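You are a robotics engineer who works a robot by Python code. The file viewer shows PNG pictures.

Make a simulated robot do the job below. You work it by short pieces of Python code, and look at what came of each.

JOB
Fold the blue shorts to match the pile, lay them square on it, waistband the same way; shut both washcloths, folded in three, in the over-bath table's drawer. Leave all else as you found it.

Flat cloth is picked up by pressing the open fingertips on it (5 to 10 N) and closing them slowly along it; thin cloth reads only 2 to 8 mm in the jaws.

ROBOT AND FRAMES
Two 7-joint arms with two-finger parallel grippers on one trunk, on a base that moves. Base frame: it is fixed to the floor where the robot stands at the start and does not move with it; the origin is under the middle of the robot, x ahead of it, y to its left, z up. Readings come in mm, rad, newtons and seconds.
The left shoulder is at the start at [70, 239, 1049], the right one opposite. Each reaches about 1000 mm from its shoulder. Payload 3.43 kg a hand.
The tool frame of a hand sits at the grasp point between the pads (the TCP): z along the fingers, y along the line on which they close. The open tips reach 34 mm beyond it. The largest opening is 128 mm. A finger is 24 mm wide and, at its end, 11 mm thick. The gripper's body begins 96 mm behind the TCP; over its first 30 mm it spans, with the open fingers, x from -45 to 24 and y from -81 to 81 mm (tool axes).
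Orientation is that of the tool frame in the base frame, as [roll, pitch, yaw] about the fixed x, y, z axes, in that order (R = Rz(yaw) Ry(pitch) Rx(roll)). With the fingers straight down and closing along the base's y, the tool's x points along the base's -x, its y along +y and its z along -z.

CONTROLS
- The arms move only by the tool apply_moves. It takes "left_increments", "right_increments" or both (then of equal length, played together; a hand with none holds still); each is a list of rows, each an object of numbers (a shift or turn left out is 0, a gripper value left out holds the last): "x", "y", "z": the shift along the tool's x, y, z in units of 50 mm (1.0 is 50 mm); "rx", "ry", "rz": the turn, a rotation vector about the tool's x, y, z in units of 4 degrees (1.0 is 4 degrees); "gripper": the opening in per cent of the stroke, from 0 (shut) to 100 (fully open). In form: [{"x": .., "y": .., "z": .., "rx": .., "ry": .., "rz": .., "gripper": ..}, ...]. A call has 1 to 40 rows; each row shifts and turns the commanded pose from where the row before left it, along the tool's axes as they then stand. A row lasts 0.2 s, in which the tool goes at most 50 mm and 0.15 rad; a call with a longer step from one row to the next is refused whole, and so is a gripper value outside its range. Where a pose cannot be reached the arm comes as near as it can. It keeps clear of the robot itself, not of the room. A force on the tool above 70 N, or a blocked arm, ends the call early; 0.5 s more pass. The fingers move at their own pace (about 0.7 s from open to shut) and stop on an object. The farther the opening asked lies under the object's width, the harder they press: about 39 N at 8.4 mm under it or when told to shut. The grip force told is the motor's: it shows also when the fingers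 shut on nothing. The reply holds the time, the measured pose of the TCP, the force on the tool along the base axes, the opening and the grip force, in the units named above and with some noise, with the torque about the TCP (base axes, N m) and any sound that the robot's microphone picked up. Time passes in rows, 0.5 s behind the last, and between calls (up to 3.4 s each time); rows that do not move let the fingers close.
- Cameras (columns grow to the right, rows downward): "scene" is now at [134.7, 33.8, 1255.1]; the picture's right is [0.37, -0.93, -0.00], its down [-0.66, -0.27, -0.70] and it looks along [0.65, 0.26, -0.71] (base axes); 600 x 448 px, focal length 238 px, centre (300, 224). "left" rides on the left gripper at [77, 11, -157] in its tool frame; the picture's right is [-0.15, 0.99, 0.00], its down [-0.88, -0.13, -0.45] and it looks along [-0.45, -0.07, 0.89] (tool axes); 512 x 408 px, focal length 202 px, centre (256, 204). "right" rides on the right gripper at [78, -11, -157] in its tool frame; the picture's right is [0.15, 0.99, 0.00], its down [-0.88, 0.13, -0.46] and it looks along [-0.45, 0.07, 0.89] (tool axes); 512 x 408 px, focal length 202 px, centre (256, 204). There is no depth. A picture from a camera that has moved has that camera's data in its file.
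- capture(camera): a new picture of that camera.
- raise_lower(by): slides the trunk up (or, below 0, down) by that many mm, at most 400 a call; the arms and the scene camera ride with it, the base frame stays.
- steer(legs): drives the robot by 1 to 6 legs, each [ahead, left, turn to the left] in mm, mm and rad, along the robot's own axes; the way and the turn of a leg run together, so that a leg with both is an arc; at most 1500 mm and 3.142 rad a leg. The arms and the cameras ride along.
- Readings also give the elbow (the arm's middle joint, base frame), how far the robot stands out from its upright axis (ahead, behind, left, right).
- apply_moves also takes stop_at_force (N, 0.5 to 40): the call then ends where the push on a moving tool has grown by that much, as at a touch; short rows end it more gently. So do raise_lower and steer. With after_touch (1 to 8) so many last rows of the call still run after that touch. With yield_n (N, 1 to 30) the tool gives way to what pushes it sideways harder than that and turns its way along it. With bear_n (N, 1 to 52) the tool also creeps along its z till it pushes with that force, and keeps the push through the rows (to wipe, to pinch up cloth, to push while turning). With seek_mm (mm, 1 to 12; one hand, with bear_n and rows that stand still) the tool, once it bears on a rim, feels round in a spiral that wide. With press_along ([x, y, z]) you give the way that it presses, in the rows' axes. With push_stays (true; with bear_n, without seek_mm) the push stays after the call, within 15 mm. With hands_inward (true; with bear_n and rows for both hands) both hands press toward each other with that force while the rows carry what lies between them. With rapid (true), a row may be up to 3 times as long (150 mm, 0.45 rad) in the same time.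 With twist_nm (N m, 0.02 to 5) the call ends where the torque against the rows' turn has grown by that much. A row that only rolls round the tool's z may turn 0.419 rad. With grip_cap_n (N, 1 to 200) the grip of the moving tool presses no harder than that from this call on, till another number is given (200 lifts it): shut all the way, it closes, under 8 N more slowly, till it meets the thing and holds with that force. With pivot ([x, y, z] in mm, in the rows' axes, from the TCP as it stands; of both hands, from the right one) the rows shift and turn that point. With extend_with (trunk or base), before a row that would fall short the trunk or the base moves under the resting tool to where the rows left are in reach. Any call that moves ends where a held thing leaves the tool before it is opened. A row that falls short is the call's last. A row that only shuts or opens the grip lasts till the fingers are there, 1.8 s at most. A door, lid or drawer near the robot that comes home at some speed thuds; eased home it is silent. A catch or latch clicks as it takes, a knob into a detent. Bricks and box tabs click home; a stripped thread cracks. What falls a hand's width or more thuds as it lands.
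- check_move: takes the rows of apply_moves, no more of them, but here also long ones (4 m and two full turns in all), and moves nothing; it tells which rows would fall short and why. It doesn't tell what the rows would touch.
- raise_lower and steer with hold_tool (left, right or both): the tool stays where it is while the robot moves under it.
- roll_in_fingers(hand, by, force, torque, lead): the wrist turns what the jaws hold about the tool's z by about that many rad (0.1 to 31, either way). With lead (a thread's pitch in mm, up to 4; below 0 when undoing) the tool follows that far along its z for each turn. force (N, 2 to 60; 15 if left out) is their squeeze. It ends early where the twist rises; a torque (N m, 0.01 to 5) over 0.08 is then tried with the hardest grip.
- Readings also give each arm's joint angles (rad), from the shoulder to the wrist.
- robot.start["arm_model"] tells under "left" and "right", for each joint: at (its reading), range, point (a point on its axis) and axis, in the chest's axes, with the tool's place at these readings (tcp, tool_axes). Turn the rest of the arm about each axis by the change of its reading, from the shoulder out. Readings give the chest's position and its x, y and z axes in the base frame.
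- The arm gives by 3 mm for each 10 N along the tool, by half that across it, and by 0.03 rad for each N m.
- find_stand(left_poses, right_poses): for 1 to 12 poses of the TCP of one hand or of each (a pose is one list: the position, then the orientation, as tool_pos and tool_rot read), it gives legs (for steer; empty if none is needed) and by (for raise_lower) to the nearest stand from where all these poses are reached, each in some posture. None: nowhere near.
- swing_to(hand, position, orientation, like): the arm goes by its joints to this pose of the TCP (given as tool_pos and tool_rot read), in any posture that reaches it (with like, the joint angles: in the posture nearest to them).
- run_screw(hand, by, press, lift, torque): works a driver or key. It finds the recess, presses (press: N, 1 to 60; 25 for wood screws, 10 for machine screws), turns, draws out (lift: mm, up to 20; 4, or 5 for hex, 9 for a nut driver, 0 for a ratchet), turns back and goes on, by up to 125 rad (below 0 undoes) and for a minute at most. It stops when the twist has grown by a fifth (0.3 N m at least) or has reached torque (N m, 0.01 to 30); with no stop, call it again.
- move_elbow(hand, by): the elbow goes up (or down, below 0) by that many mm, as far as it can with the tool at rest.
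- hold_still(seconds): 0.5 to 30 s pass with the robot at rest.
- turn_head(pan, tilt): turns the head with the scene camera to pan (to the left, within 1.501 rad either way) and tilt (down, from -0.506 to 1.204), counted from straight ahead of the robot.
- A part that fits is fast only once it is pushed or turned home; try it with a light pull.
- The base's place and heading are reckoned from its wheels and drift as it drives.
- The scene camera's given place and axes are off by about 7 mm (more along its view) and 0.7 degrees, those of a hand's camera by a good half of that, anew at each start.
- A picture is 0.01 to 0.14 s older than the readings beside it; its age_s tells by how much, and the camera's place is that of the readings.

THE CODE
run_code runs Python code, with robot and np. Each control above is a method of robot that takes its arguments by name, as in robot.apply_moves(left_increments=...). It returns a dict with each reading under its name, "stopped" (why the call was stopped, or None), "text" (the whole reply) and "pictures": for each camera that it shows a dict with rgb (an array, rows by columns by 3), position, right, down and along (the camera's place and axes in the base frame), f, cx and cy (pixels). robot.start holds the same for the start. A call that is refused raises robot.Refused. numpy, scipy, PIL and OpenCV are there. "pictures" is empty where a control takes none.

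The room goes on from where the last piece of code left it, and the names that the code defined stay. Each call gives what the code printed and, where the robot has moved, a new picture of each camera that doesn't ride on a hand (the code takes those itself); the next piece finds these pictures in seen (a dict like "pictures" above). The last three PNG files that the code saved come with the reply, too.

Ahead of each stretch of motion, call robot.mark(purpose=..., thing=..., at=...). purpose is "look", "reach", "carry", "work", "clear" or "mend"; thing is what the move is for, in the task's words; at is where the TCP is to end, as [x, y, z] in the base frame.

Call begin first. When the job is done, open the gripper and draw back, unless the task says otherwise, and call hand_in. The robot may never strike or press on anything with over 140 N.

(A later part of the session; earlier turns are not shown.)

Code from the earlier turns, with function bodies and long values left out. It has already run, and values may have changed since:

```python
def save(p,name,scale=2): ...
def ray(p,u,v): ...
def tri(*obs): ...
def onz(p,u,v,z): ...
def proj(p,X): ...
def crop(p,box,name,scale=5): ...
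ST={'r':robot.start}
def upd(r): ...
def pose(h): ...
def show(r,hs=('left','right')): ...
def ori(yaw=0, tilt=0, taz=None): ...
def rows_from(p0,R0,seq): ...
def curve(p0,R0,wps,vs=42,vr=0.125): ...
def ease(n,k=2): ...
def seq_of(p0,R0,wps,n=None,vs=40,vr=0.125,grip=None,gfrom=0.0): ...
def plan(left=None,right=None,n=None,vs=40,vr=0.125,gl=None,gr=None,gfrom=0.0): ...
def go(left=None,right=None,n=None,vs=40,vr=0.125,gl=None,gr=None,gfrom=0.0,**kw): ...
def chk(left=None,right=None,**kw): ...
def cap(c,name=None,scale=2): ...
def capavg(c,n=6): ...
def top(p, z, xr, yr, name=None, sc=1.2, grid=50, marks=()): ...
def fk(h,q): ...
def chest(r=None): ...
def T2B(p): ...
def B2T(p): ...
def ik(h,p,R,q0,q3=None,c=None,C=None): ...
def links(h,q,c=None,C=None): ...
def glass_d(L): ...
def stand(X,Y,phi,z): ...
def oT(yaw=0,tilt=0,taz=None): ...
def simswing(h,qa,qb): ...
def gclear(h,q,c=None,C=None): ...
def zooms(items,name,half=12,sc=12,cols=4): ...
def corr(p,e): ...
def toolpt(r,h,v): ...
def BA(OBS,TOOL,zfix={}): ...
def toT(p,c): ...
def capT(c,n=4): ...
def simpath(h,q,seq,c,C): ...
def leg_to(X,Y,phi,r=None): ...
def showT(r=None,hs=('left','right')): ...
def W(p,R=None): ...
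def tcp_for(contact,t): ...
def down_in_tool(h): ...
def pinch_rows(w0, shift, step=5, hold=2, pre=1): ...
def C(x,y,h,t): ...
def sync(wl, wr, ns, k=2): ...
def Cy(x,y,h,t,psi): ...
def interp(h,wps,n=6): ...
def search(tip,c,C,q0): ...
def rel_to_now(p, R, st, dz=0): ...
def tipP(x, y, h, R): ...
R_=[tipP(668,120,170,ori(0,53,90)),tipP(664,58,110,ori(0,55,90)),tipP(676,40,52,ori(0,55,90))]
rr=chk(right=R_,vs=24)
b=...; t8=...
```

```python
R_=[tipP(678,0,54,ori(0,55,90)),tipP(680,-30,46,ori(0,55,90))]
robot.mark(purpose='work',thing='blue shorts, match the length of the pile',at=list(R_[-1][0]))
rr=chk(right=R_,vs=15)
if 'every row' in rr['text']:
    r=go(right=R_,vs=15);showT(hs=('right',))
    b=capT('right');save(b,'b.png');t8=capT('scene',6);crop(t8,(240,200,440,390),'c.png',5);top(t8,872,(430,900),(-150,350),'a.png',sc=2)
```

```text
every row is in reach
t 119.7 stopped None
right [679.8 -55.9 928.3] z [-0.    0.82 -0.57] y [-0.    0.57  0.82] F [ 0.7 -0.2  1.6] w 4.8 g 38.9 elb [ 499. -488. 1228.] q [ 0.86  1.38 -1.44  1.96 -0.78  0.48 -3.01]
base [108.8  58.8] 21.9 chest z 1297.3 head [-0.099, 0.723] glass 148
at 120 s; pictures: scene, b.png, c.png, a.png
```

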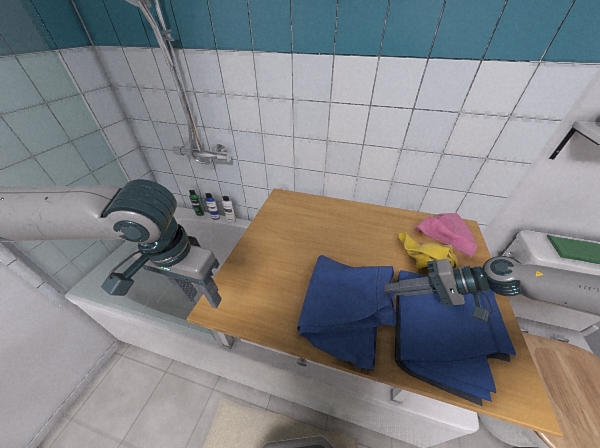

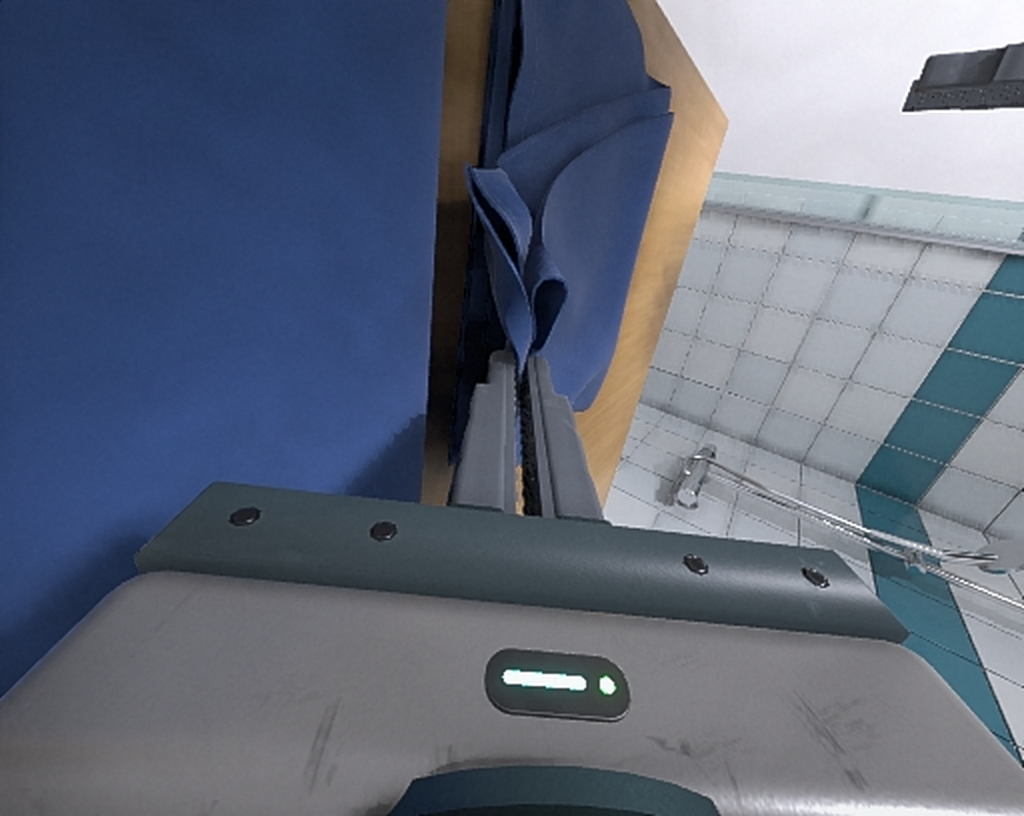

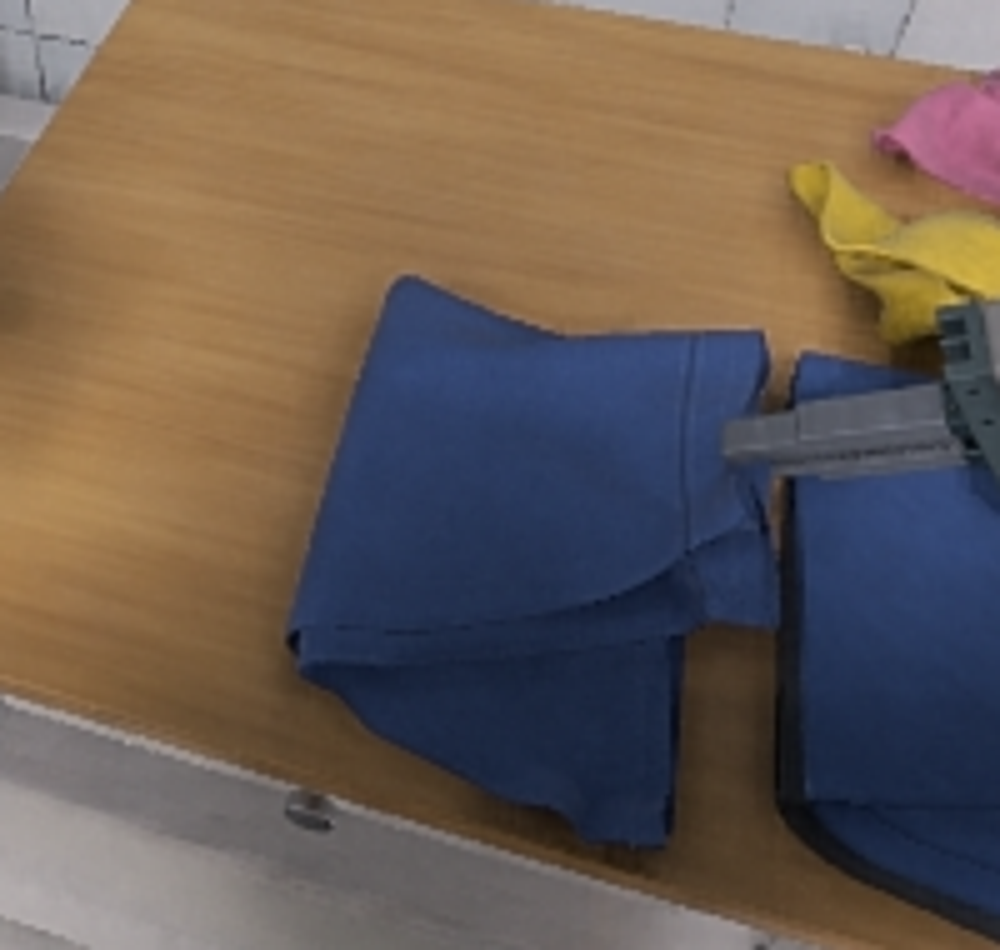

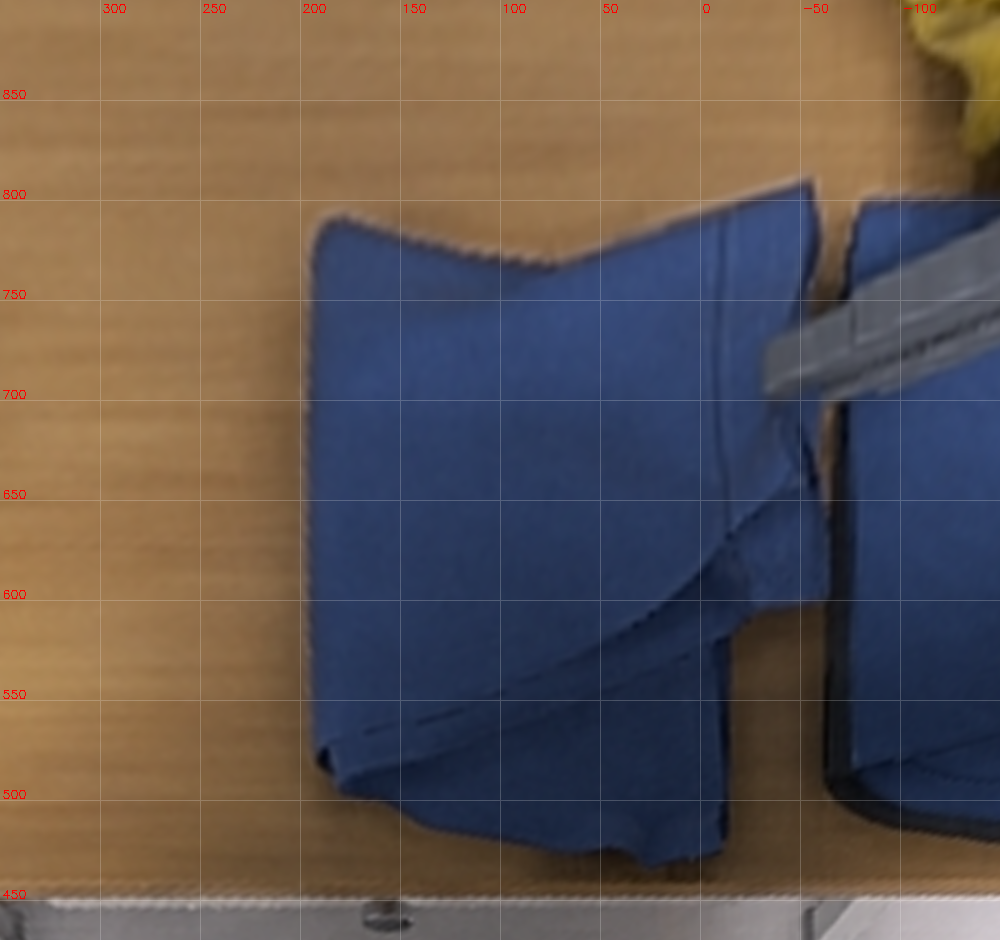

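```python
Rc=ori(0,6,-90)
robot.mark(purpose='reach',thing='blue shorts, folded edge',at=list(tipP(756,170,75,Rc)[0]))
R_=[tipP(680,-48,70,ori(0,52,90)),tipP(705,20,135,ori(0,25,90)),tipP(756,165,80,Rc)]
L_=[tipP(470,350,165,ori(0,4)),tipP(510,270,140,ori(0,3,-60)),tipP(554,175,80,Rc)]
mv=sync(L_,R_,[2.5,5,6])
mv['right_increments']=[{'gripper':20},{}]+mv['right_increments'];mv['left_increments']=[{},{}]+mv['left_increments']
mv['right_increments'][8]['gripper']=60/1.28;mv['left_increments'][8]['gripper']=60/1.28
rr=robot.check_move(**mv);print(rr['text'])
if 'every row' in rr['text']:
    r=upd(robot.apply_moves(**mv));showT()
    a=capT('left');b=capT('right');save(a,'a.png');save(b,'b.png');t8=capT('scene',6);top(t8,872,(430,900),(-400,350),'c.png',sc=1.6)
```

```text
every row is in reach
t 124.9 stopped None
left [553.4 180.  975.5] z [ 0.   -0.1  -0.99] y [ 0.    0.99 -0.1 ] F [1.1 0.3 0.2] w 60.5 g 0.2 elb [ 450.  526. 1233.] q [ 1.42  0.23 -1.65  1.98  1.41 -1.43  1.38]
right [755.9 168.6 975. ] z [ 0.01 -0.11 -0.99] y [ 0.    0.99 -0.11] F [-0.1  0.3  0.1] w 59.8 g 0.0 elb [ 691. -138. 1251.] q [ 1.46  0.46 -1.62  1.56 -1.69  1.57 -1.65]
base [108.8  58.8] 21.9 chest z 1297.6 head [-0.099, 0.723] glass 67
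at 125 s; pictures: scene, a.png, b.png, c.png
```

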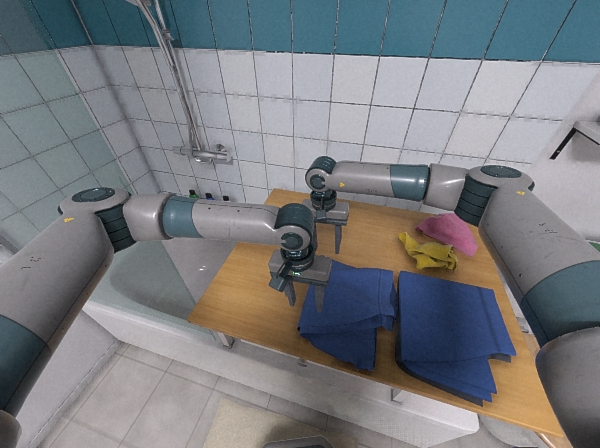

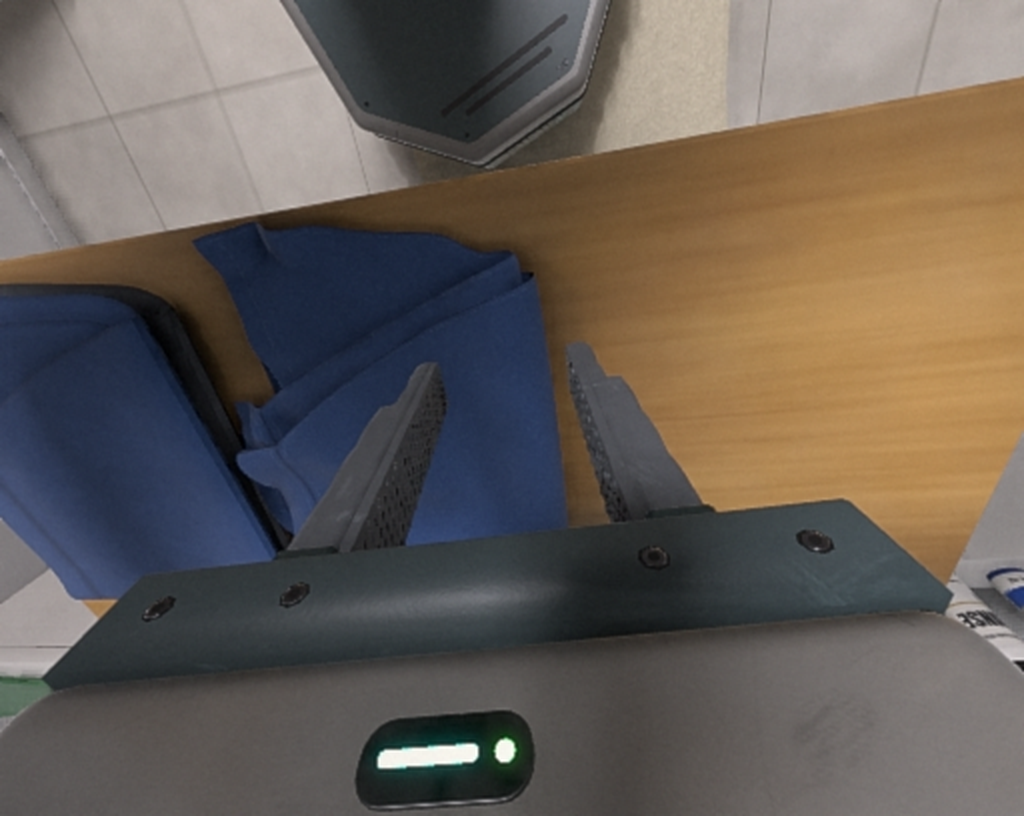

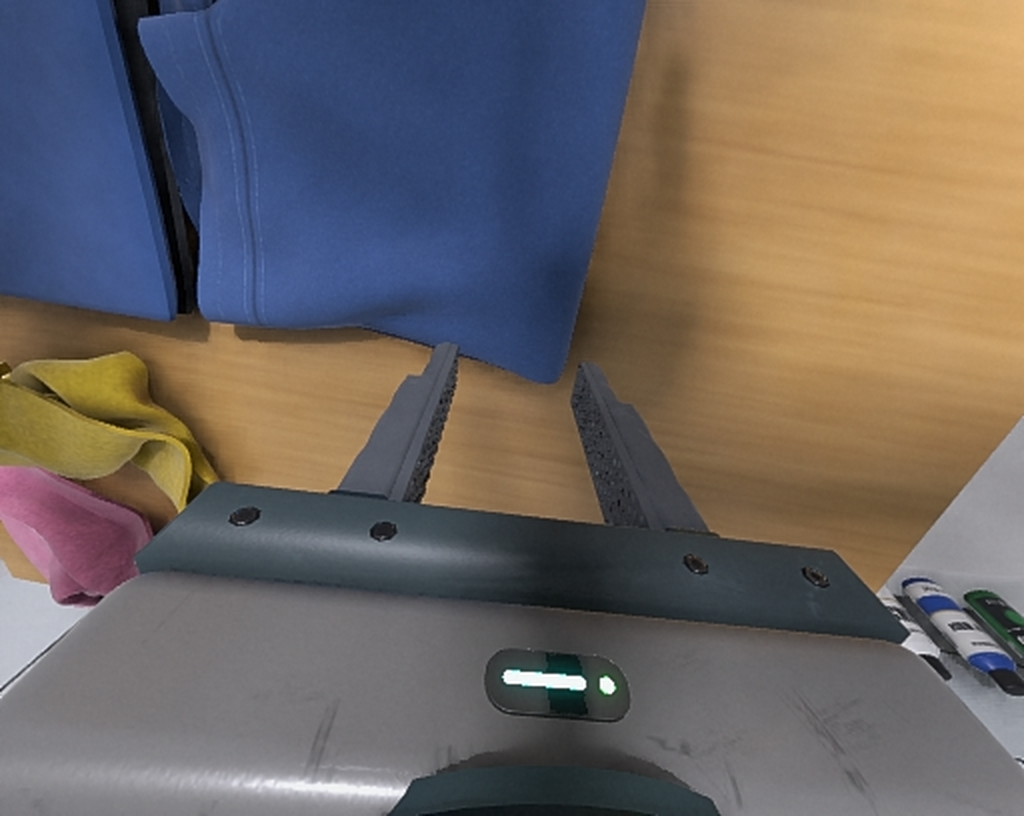

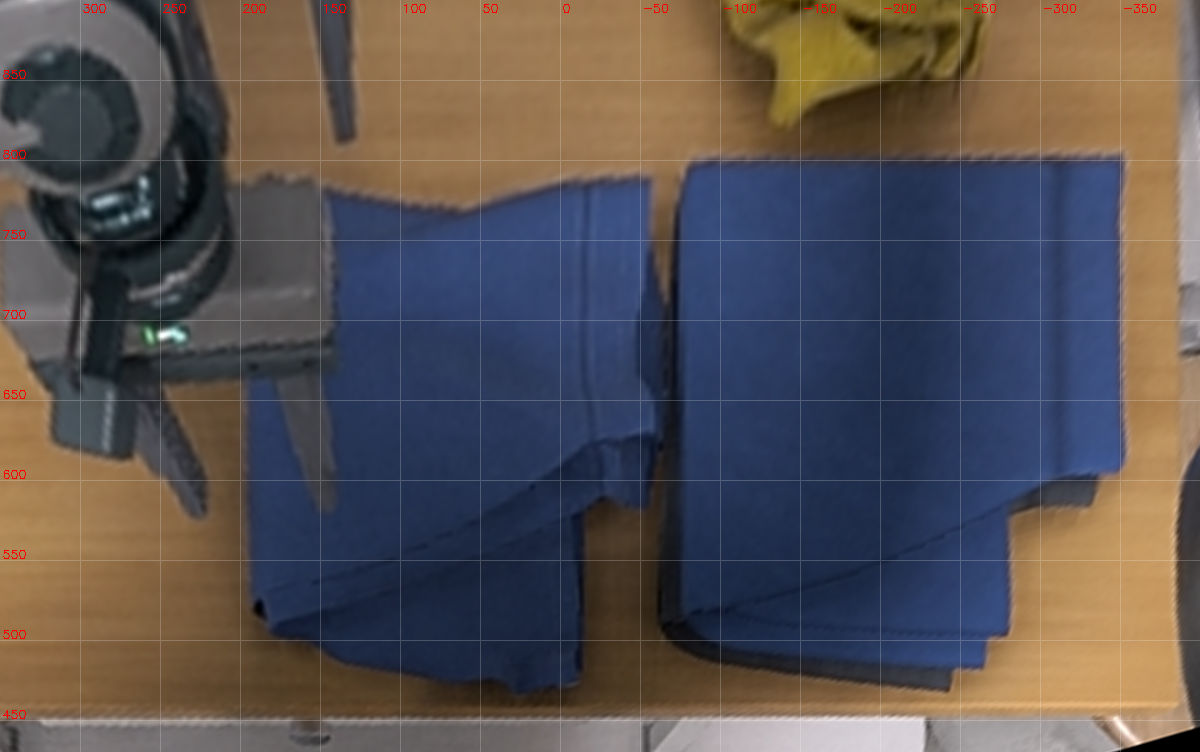

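```python
ql=np.array(ST['r']['left_joint angles']);qr=np.array(ST['r']['right_joint angles'])
def carry(x): return [tipP(x,170,80,Rc),tipP(x,170,5,Rc),tipP(x,150,5,Rc),tipP(x,60,200,Rc),tipP(x,-100,300,ori(0,10,-90)),tipP(x,-325,280,ori(0,15,-90)),tipP(x,-230,150,ori(0,12,-90)),tipP(x,-121,35,Rc)]
for st in((110,-110,15),(130,-100,8),(140,-80,0)):
    c2,C2=stand(*st,1300);print(st)
    for h,x,q in(('left',555,ql),('right',755,qr)):
        o=simpath(h,q,carry(x),c2,C2);Q=np.array([v[0] for v in o]);print(h,Q.min(0).round(2),Q.max(0).round(2),round(max(v[1] for v in o)),min(glass_d(links(h,v,c2,C2)) for v in Q))
top(a,876,(480,640),(100,260),'a.png',sc=4,grid=20);top(b,876,(660,820),(100,260),'b.png',sc=4,grid=20)
```

```text
(110, -110, 15)
left [ 1.31 -0.32 -1.83  1.53  1.31 -1.52  1.05] [ 1.74  0.73 -1.4   2.09  1.81 -1.25  1.63] 0 139
right [ 1.34 -0.28 -1.66  0.54 -1.78  1.46 -2.03] [ 1.74  0.89 -1.5   1.79 -1.46  1.95 -1.77] 0 397
(130, -100, 8)
left [ 1.29 -0.21 -1.84  1.66  1.25 -1.5   1.18] [ 1.76  0.9  -1.4   2.25  1.81 -1.25  1.79] 0 107
right [ 1.32 -0.45 -1.68  0.41 -1.79  1.46 -2.11] [ 1.74  0.75 -1.48  1.77 -1.46  1.94 -1.8 ] 0 397
(140, -80, 0)
left [ 1.26 -0.12 -1.85  1.73  1.18 -1.5   1.31] [ 1.77  1.05 -1.4   2.38  1.82 -1.25  1.92] 0 70
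right [ 1.27 -0.98 -1.73 -1.34 -1.8   1.33 -3.84] [ 1.73 -0.55 -1.61  0.45 -1.59  1.81 -2.12] 9 397
at 125 s; pictures: a.png, b.png
```

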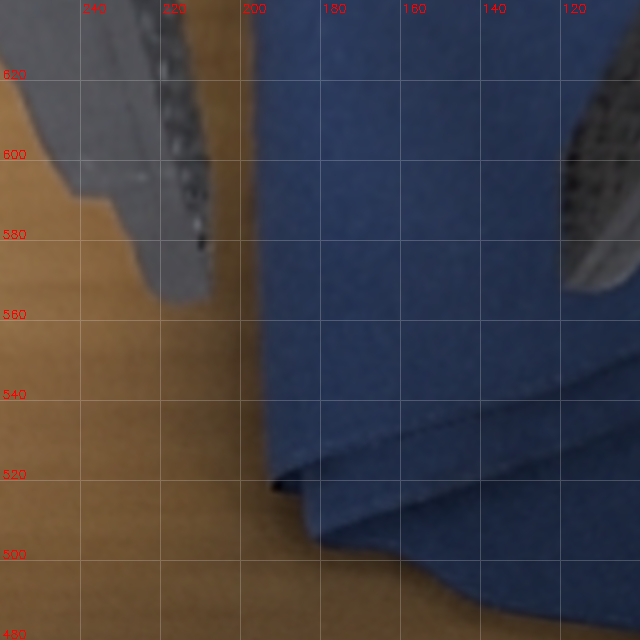

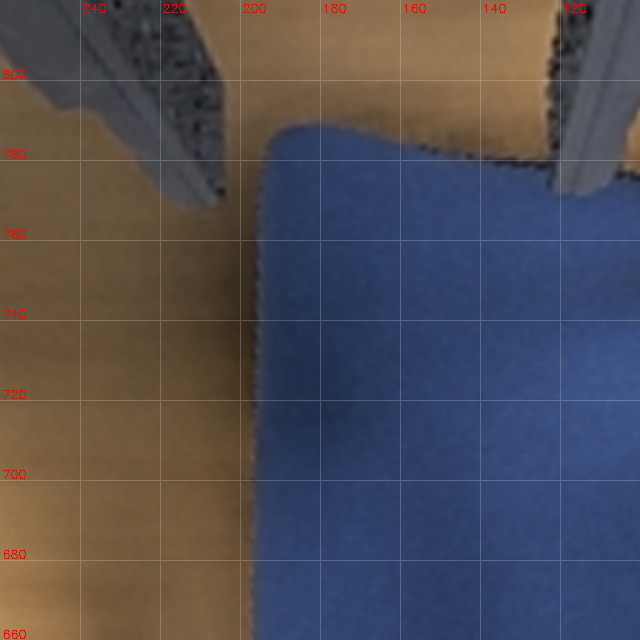

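```python
robot.mark(purpose='reach',thing='blue shorts, folded edge',at=list(ST['r']['right_tool_pos']))
r=upd(robot.steer(legs=[leg_to(115,-100,15)],hold_tool='both'));showT()
a=capT('left');b=capT('right');t8=capT('scene',6)
top(a,876,(480,640),(100,260),'a.png',sc=4,grid=20);top(b,876,(660,820),(100,260),'b.png',sc=4,grid=20);top(t8,886,(430,900),(-400,350),'c.png',sc=1.6)
```

```text
t 128.8 stopped None
left [553.  180.4 975.5] z [-0.   -0.11 -0.99] y [ 0.    0.99 -0.11] F [ 1.2 -0.7 -0.6] w 60.5 g 0.1 elb [ 380.  493. 1251.] q [ 1.44  0.74 -1.65  2.12  1.44 -1.38  1.13]
right [756.4 168.5 974.7] z [-0.   -0.11 -0.99] y [ 0.01  0.99 -0.11] F [-0.2 -0.6  0.3] w 59.8 g 0.0 elb [ 626. -121. 1248.] q [ 1.45 -0.13 -1.62  0.89 -1.67  1.57 -1.85]
base [119.7 -96.8] 14.8 chest z 1298.1 head [-0.099, 0.723] glass 138
at 129 s; pictures: scene, a.png, b.png, c.png
```

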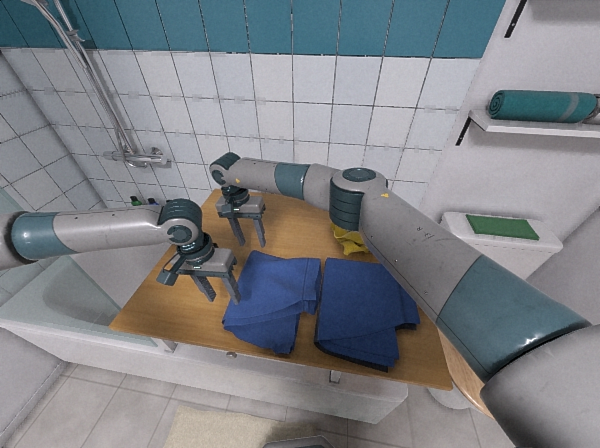

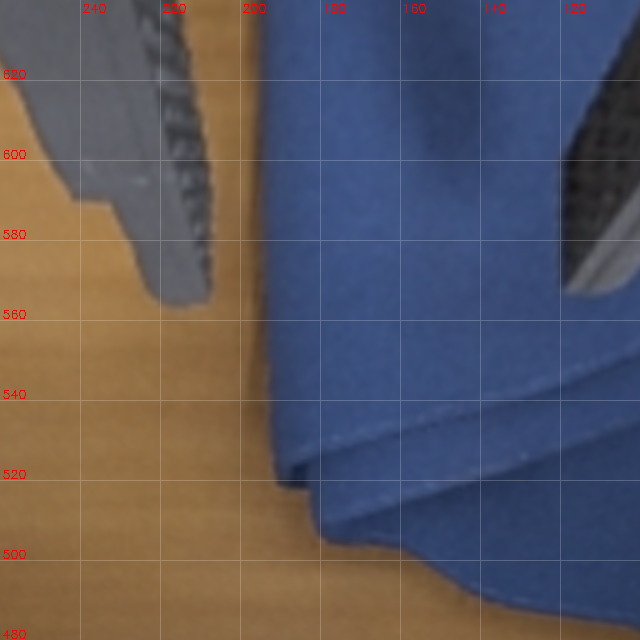

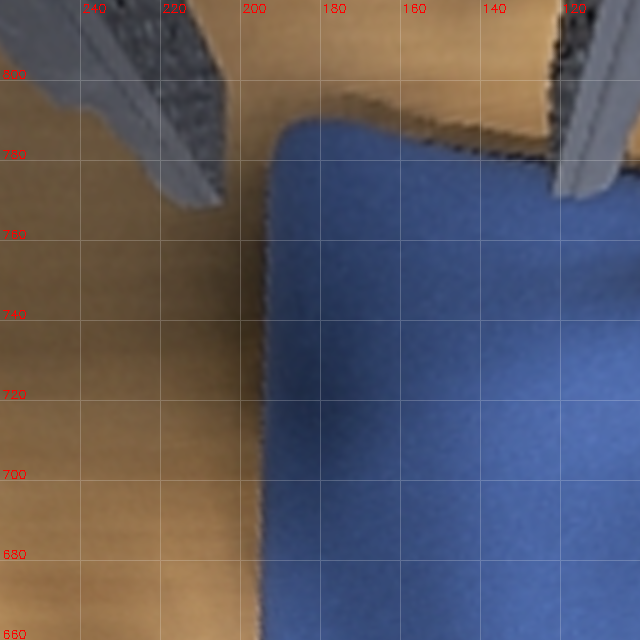

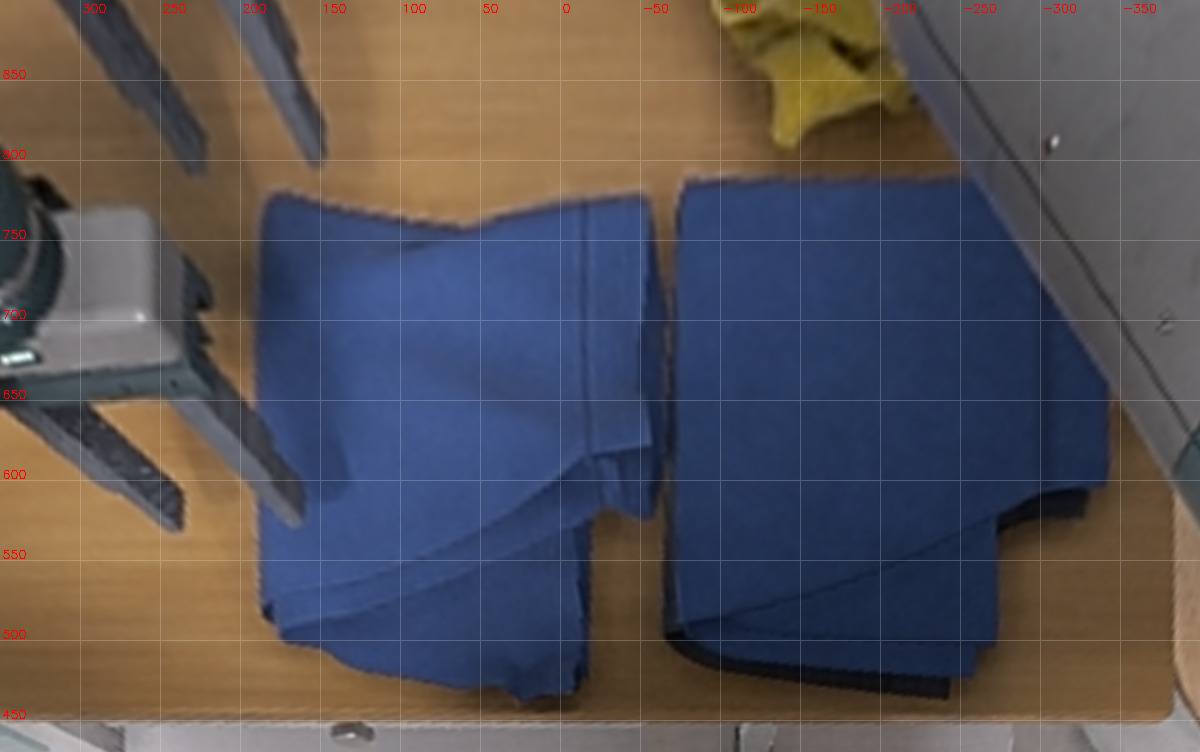

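```python
robot.mark(purpose='reach',thing='blue shorts, folded edge',at=list(tipP(754,170,5,Rc)[0]))
L_=[tipP(555,171,22,Rc)];R_=[tipP(754,171,22,Rc)]
rr=chk(left=L_,right=R_,vs=25)
if 'every row' in rr['text']:
    r=go(left=L_,right=R_,vs=25)
    r=upd(robot.apply_moves(left_increments=[{}]*8,right_increments=[{}]*8,bear_n=8,press_along=down_in_tool('right'),push_stays=True));showT()
    a=capT('left');b=capT('right');save(a,'a.png',1);save(b,'b.png',1)
    if min(r['left_wrist_force'][2],r['right_wrist_force'][2])>3:
        robot.mark(purpose='work',thing='blue shorts, pinch the folded edge',at=list(tipP(754,147,5,Rc)[0]))
        r=upd(robot.apply_moves(left_increments=pinch_rows(60,-22,hold=3),right_increments=pinch_rows(60,-22,hold=3),bear_n=8,press_along=down_in_tool('right')));showT()
        a=capT('left');b=capT('right');save(a,'a.png');save(b,'b.png')
```

```text
every row is in reach
t 132.9 stopped None
left [555.  172.9 898.8] z [-0.   -0.11 -0.99] y [ 0.    0.99 -0.11] F [-0.   1.6  4.7] w 60.2 g 0.1 elb [ 381.  481. 1203.] q [ 1.31  0.7  -1.7   2.05  1.29 -1.3   1.12]
right [754.2 172.4 898.8] z [-0.   -0.1  -0.99] y [-0.    0.99 -0.1 ] F [1.3 1.1 5.1] w 59.8 g 0.1 elb [ 609. -106. 1205.] q [ 1.35 -0.17 -1.66  0.78 -1.72  1.47 -1.91]
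base [119.8 -96.7] 14.8 chest z 1298.3 head [-0.099, 0.723] glass 143
t 136.4 stopped None
left [555.9 151.  904.8] z [ 0.01 -0.1  -0.99] y [-0.    0.99 -0.1 ] F [1.5 2.3 9.1] w 13.2 g 35.6 elb [ 397.  468. 1201.] q [ 1.31  0.66 -1.69  2.06  1.28 -1.33  1.18]
right [753.5 150.7 906.2] z [-0.   -0.11 -0.99] y [-0.    0.99 -0.11] F [-2.1  2.   9.7] w 13.7 g 32.4 elb [ 624. -133. 1209.] q [ 1.36 -0.1  -1.67  0.9  -1.72  1.49 -1.86]
base [119.8 -96.7] 14.8 chest z 1298.1 head [-0.099, 0.723] glass 138
at 137 s; pictures: scene, a.png, b.png
```

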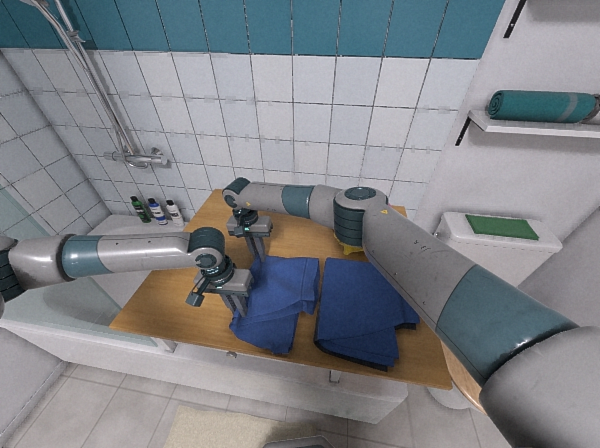

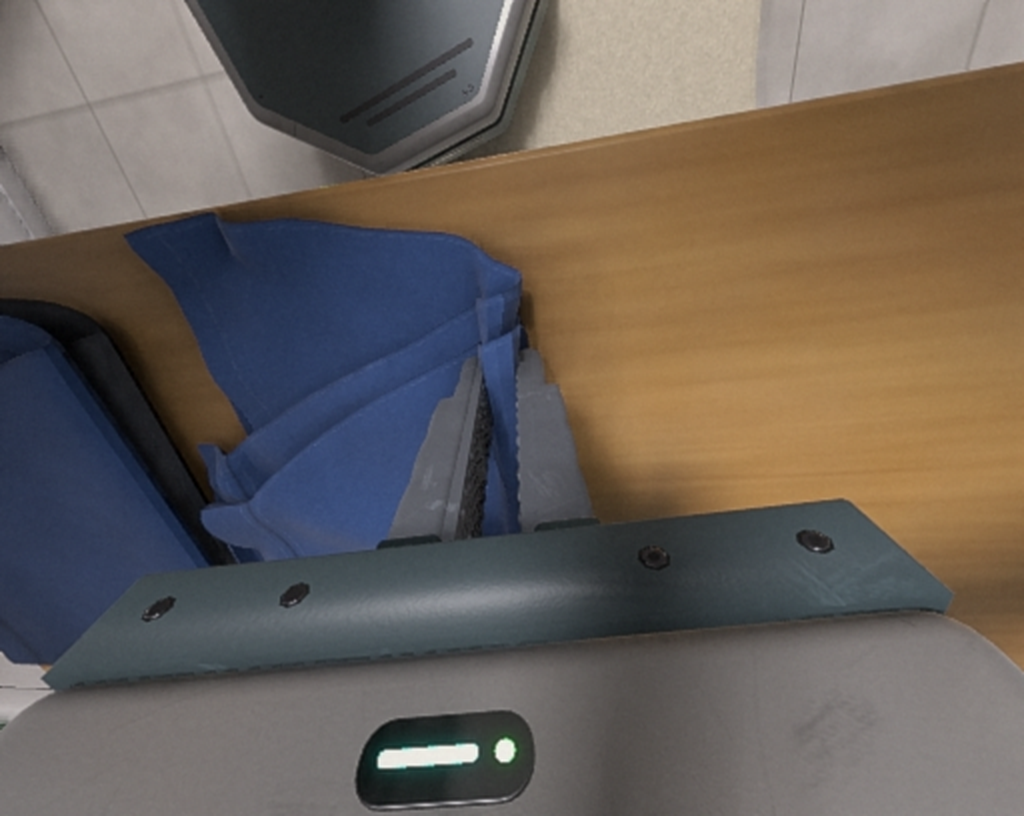

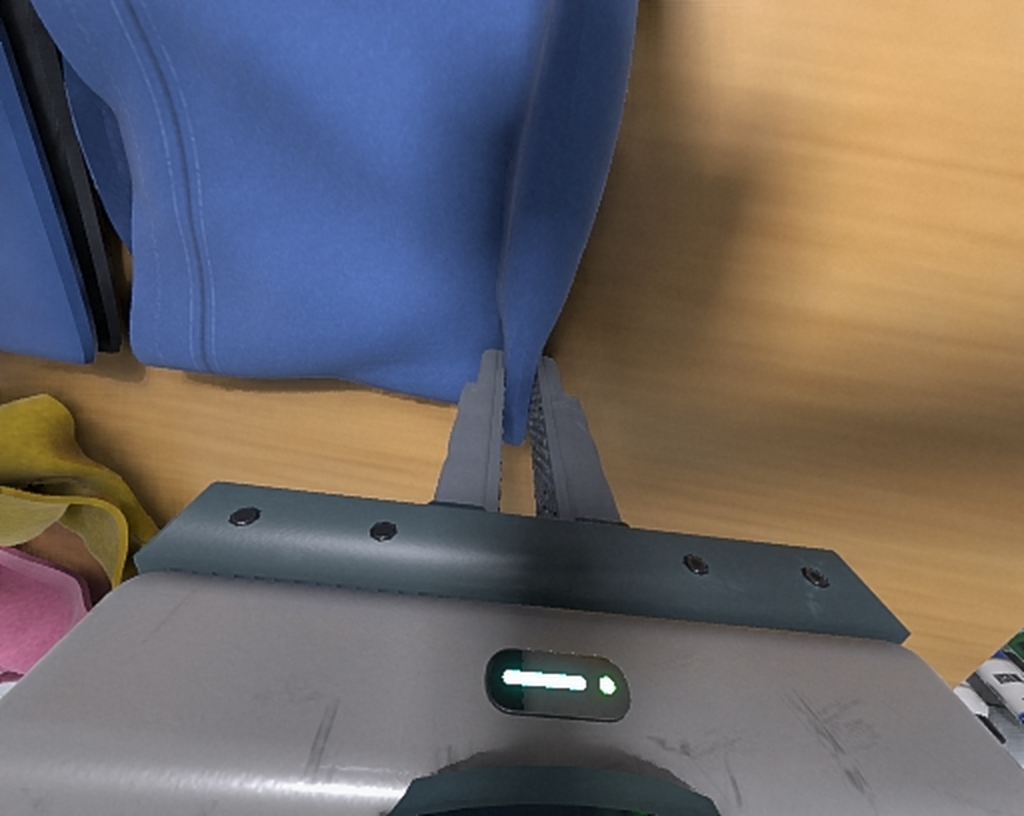

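```python
XL,XR=555,755
def both(pts): return [tipP(XL,y,h,R) for y,h,R in pts],[tipP(XR,y,h,R) for y,h,R in pts]
L_,R_=both([(135,70,ori(0,4,-90)),(70,190,ori(0,0)),(0,285,ori(0,0))])
robot.mark(purpose='carry',thing='blue shorts, onto the pile',at=list(R_[-1][0]))
rr=chk(left=L_,right=R_,vs=30)
if 'every row' in rr['text']:
    r=go(left=L_,right=R_,vs=30);showT()
    a=capT('left');b=capT('right');save(a,'a.png');save(b,'b.png');t8=capT('scene');crop(t8,(180,120,440,390),'c.png',4)
```

```text
every row is in reach
t 140.5 stopped None
left [ 5.5500e+02 -3.0000e-01  1.1771e+03] z [-0. -0. -1.] y [-0.  1. -0.] F [ 1.6  0.1 -1.8] w 12.7 g 33.4 elb [ 505.  331. 1376.] q [ 1.74  0.26 -1.42  2.02  1.8  -1.67  1.53]
right [ 754.1   -2.1 1175.8] z [ 0.01  0.01 -1.  ] y [0.   1.   0.01] F [-2.   0.3 -0.9] w 13.4 g 31.4 elb [ 669. -329. 1354.] q [ 1.7   0.37 -1.45  1.53 -1.47  1.73 -1.7 ]
base [119.8 -96.7] 14.8 chest z 1297.9 head [-0.099, 0.723] glass 192
at 144 s; pictures: scene, a.png, b.png, c.png
```

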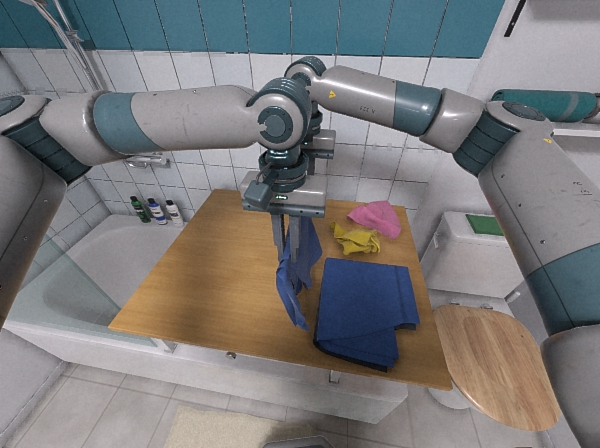

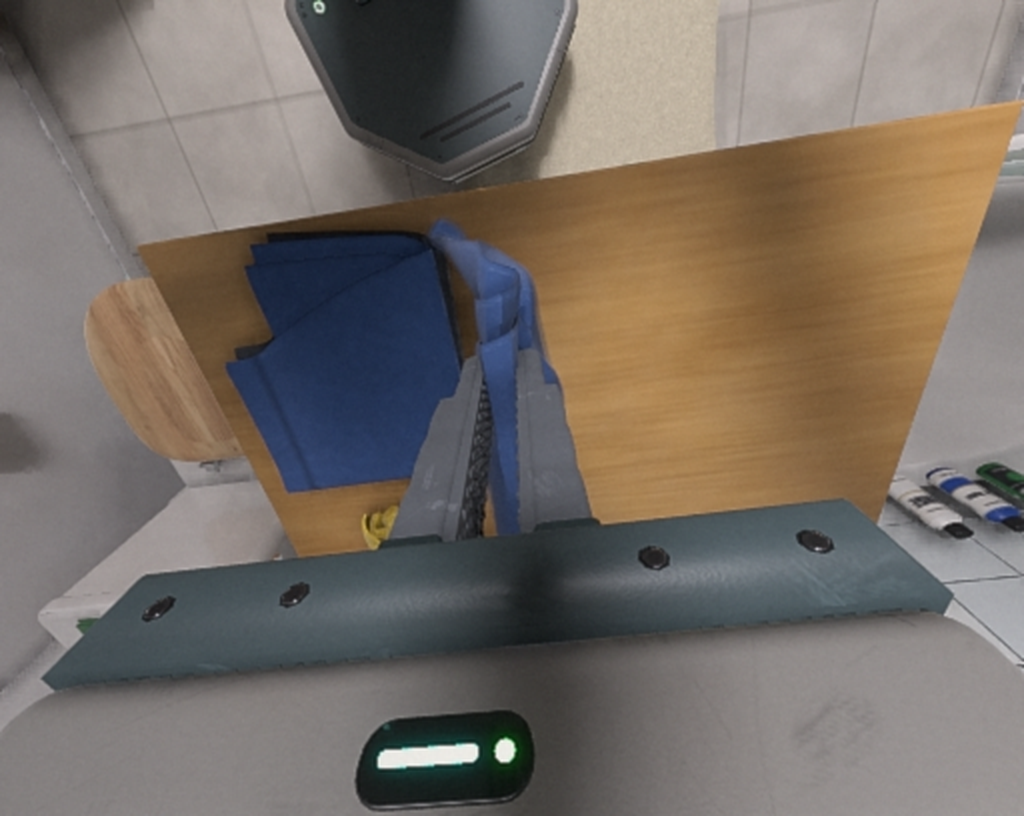

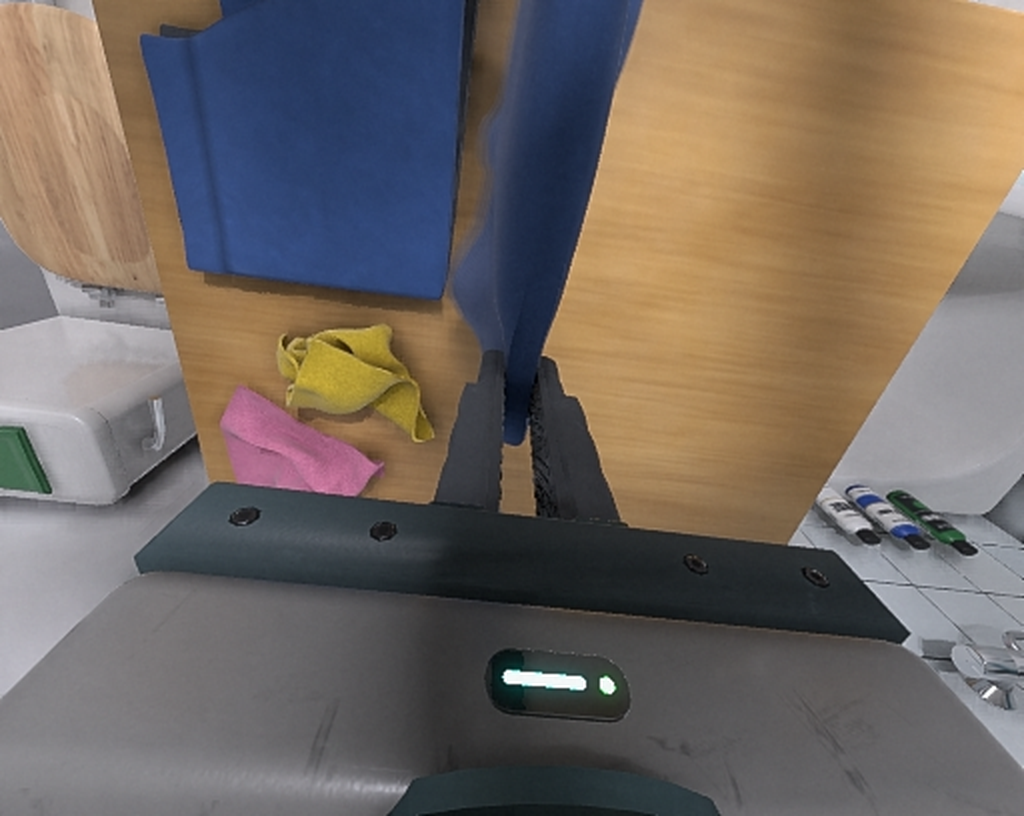

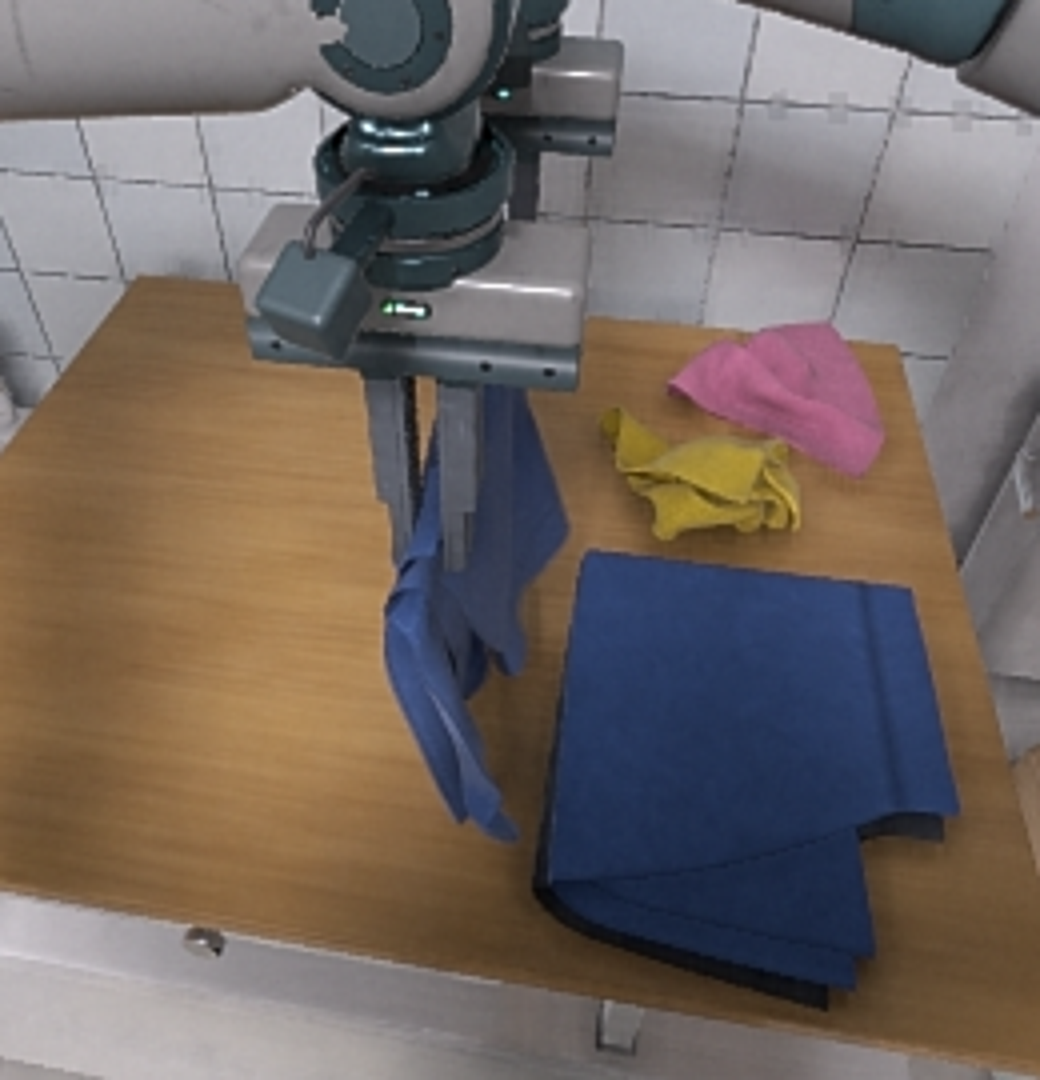

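```python
a=capT('left');b=capT('right');t8=capT('scene')
print('far waist',tri((t8,322,251),(b,227.5,142.5)),'hem',tri((t8,309,329.5),(a,220,111)))
pts=[(-170,292,ori(0,8,-90)),(-335,275,ori(0,15,-90))]
L1,R1=both(pts);chk(left=L1,right=R1,vs=36)
crop(t8,(260,200,340,340),'c.png',8)
```

```text
far waist (array([756.4, -57.5, 949.4]), [2.5, 2.5]) hem (array([487.1, -48. , 985.4]), [5.6, 5.6])
every row is in reach
at 146 s; pictures: scene, c.png
```

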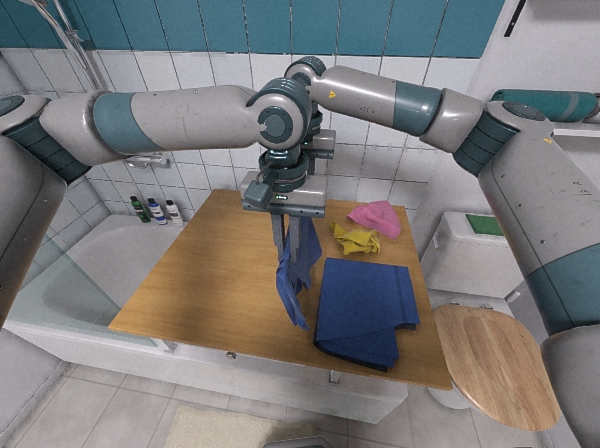

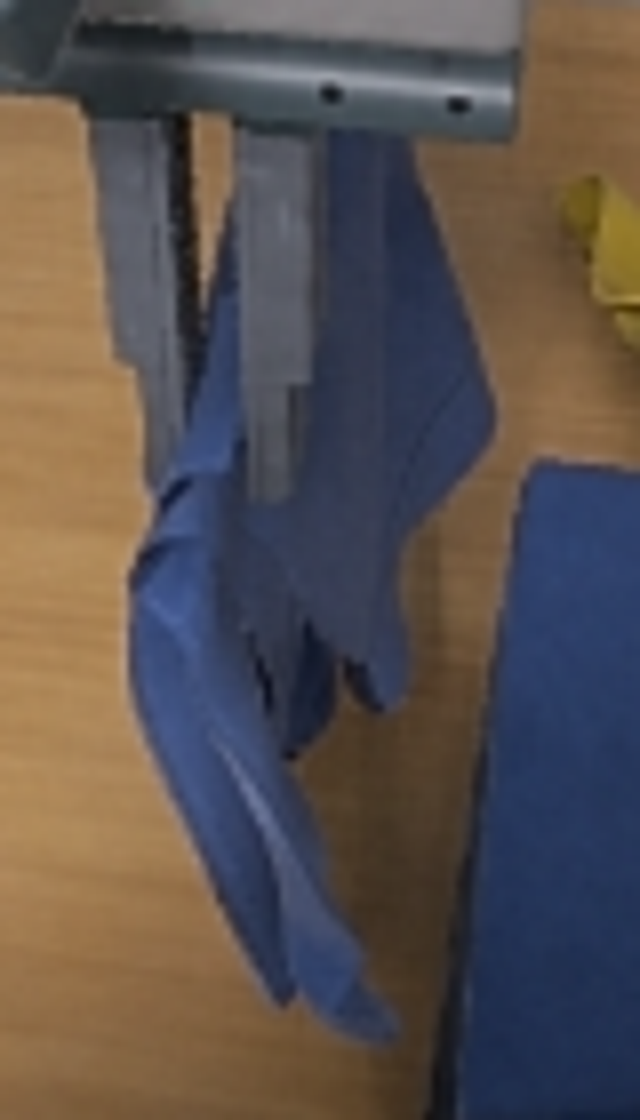

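```python
XL,XR=558,758
pts=[(-170,288,ori(0,8,-90)),(-322,262,ori(0,15,-90))]
L1,R1=both(pts)
robot.mark(purpose='carry',thing='blue shorts, onto the pile',at=list(tipP(XR,-128,44,Rc)[0]))
r=go(left=L1,right=R1,vs=34)
L2,R2=both([(-305,225,ori(0,14,-90)),(-245,160,ori(0,12,-90)),(-180,92,ori(0,9,-90)),(-130,46,Rc)])
rr=chk(left=L2,right=R2,vs=22)
if 'every row' in rr['text']:
    r=go(left=L2,right=R2,vs=22);showT()
    a=capT('left');b=capT('right');save(a,'a.png');save(b,'b.png');t8=capT('scene',6);top(t8,895,(430,900),(-420,50),'c.png',sc=2)
```

```text
every row is in reach
t 153.0 stopped None
left [ 558.8 -126.5  943.2] z [ 0.   -0.11 -0.99] y [-0.    0.99 -0.11] F [ 2.8 -0.   2.7] w 12.5 g 32.9 elb [ 541.  232. 1244.] q [ 1.46  0.01 -1.79  1.87  1.38 -1.29  1.63]
right [ 757.6 -127.2  942.6] z [-0.   -0.12 -0.99] y [ 0.    0.99 -0.12] F [-1.7 -1.7  4. ] w 13.4 g 30.6 elb [ 661. -412. 1273.] q [ 1.52  0.56 -1.83  1.68 -1.67  1.41 -1.75]
base [119.8 -96.7] 14.8 chest z 1298.4 head [-0.099, 0.723] glass 293
at 153 s; pictures: scene, a.png, b.png, c.png
```

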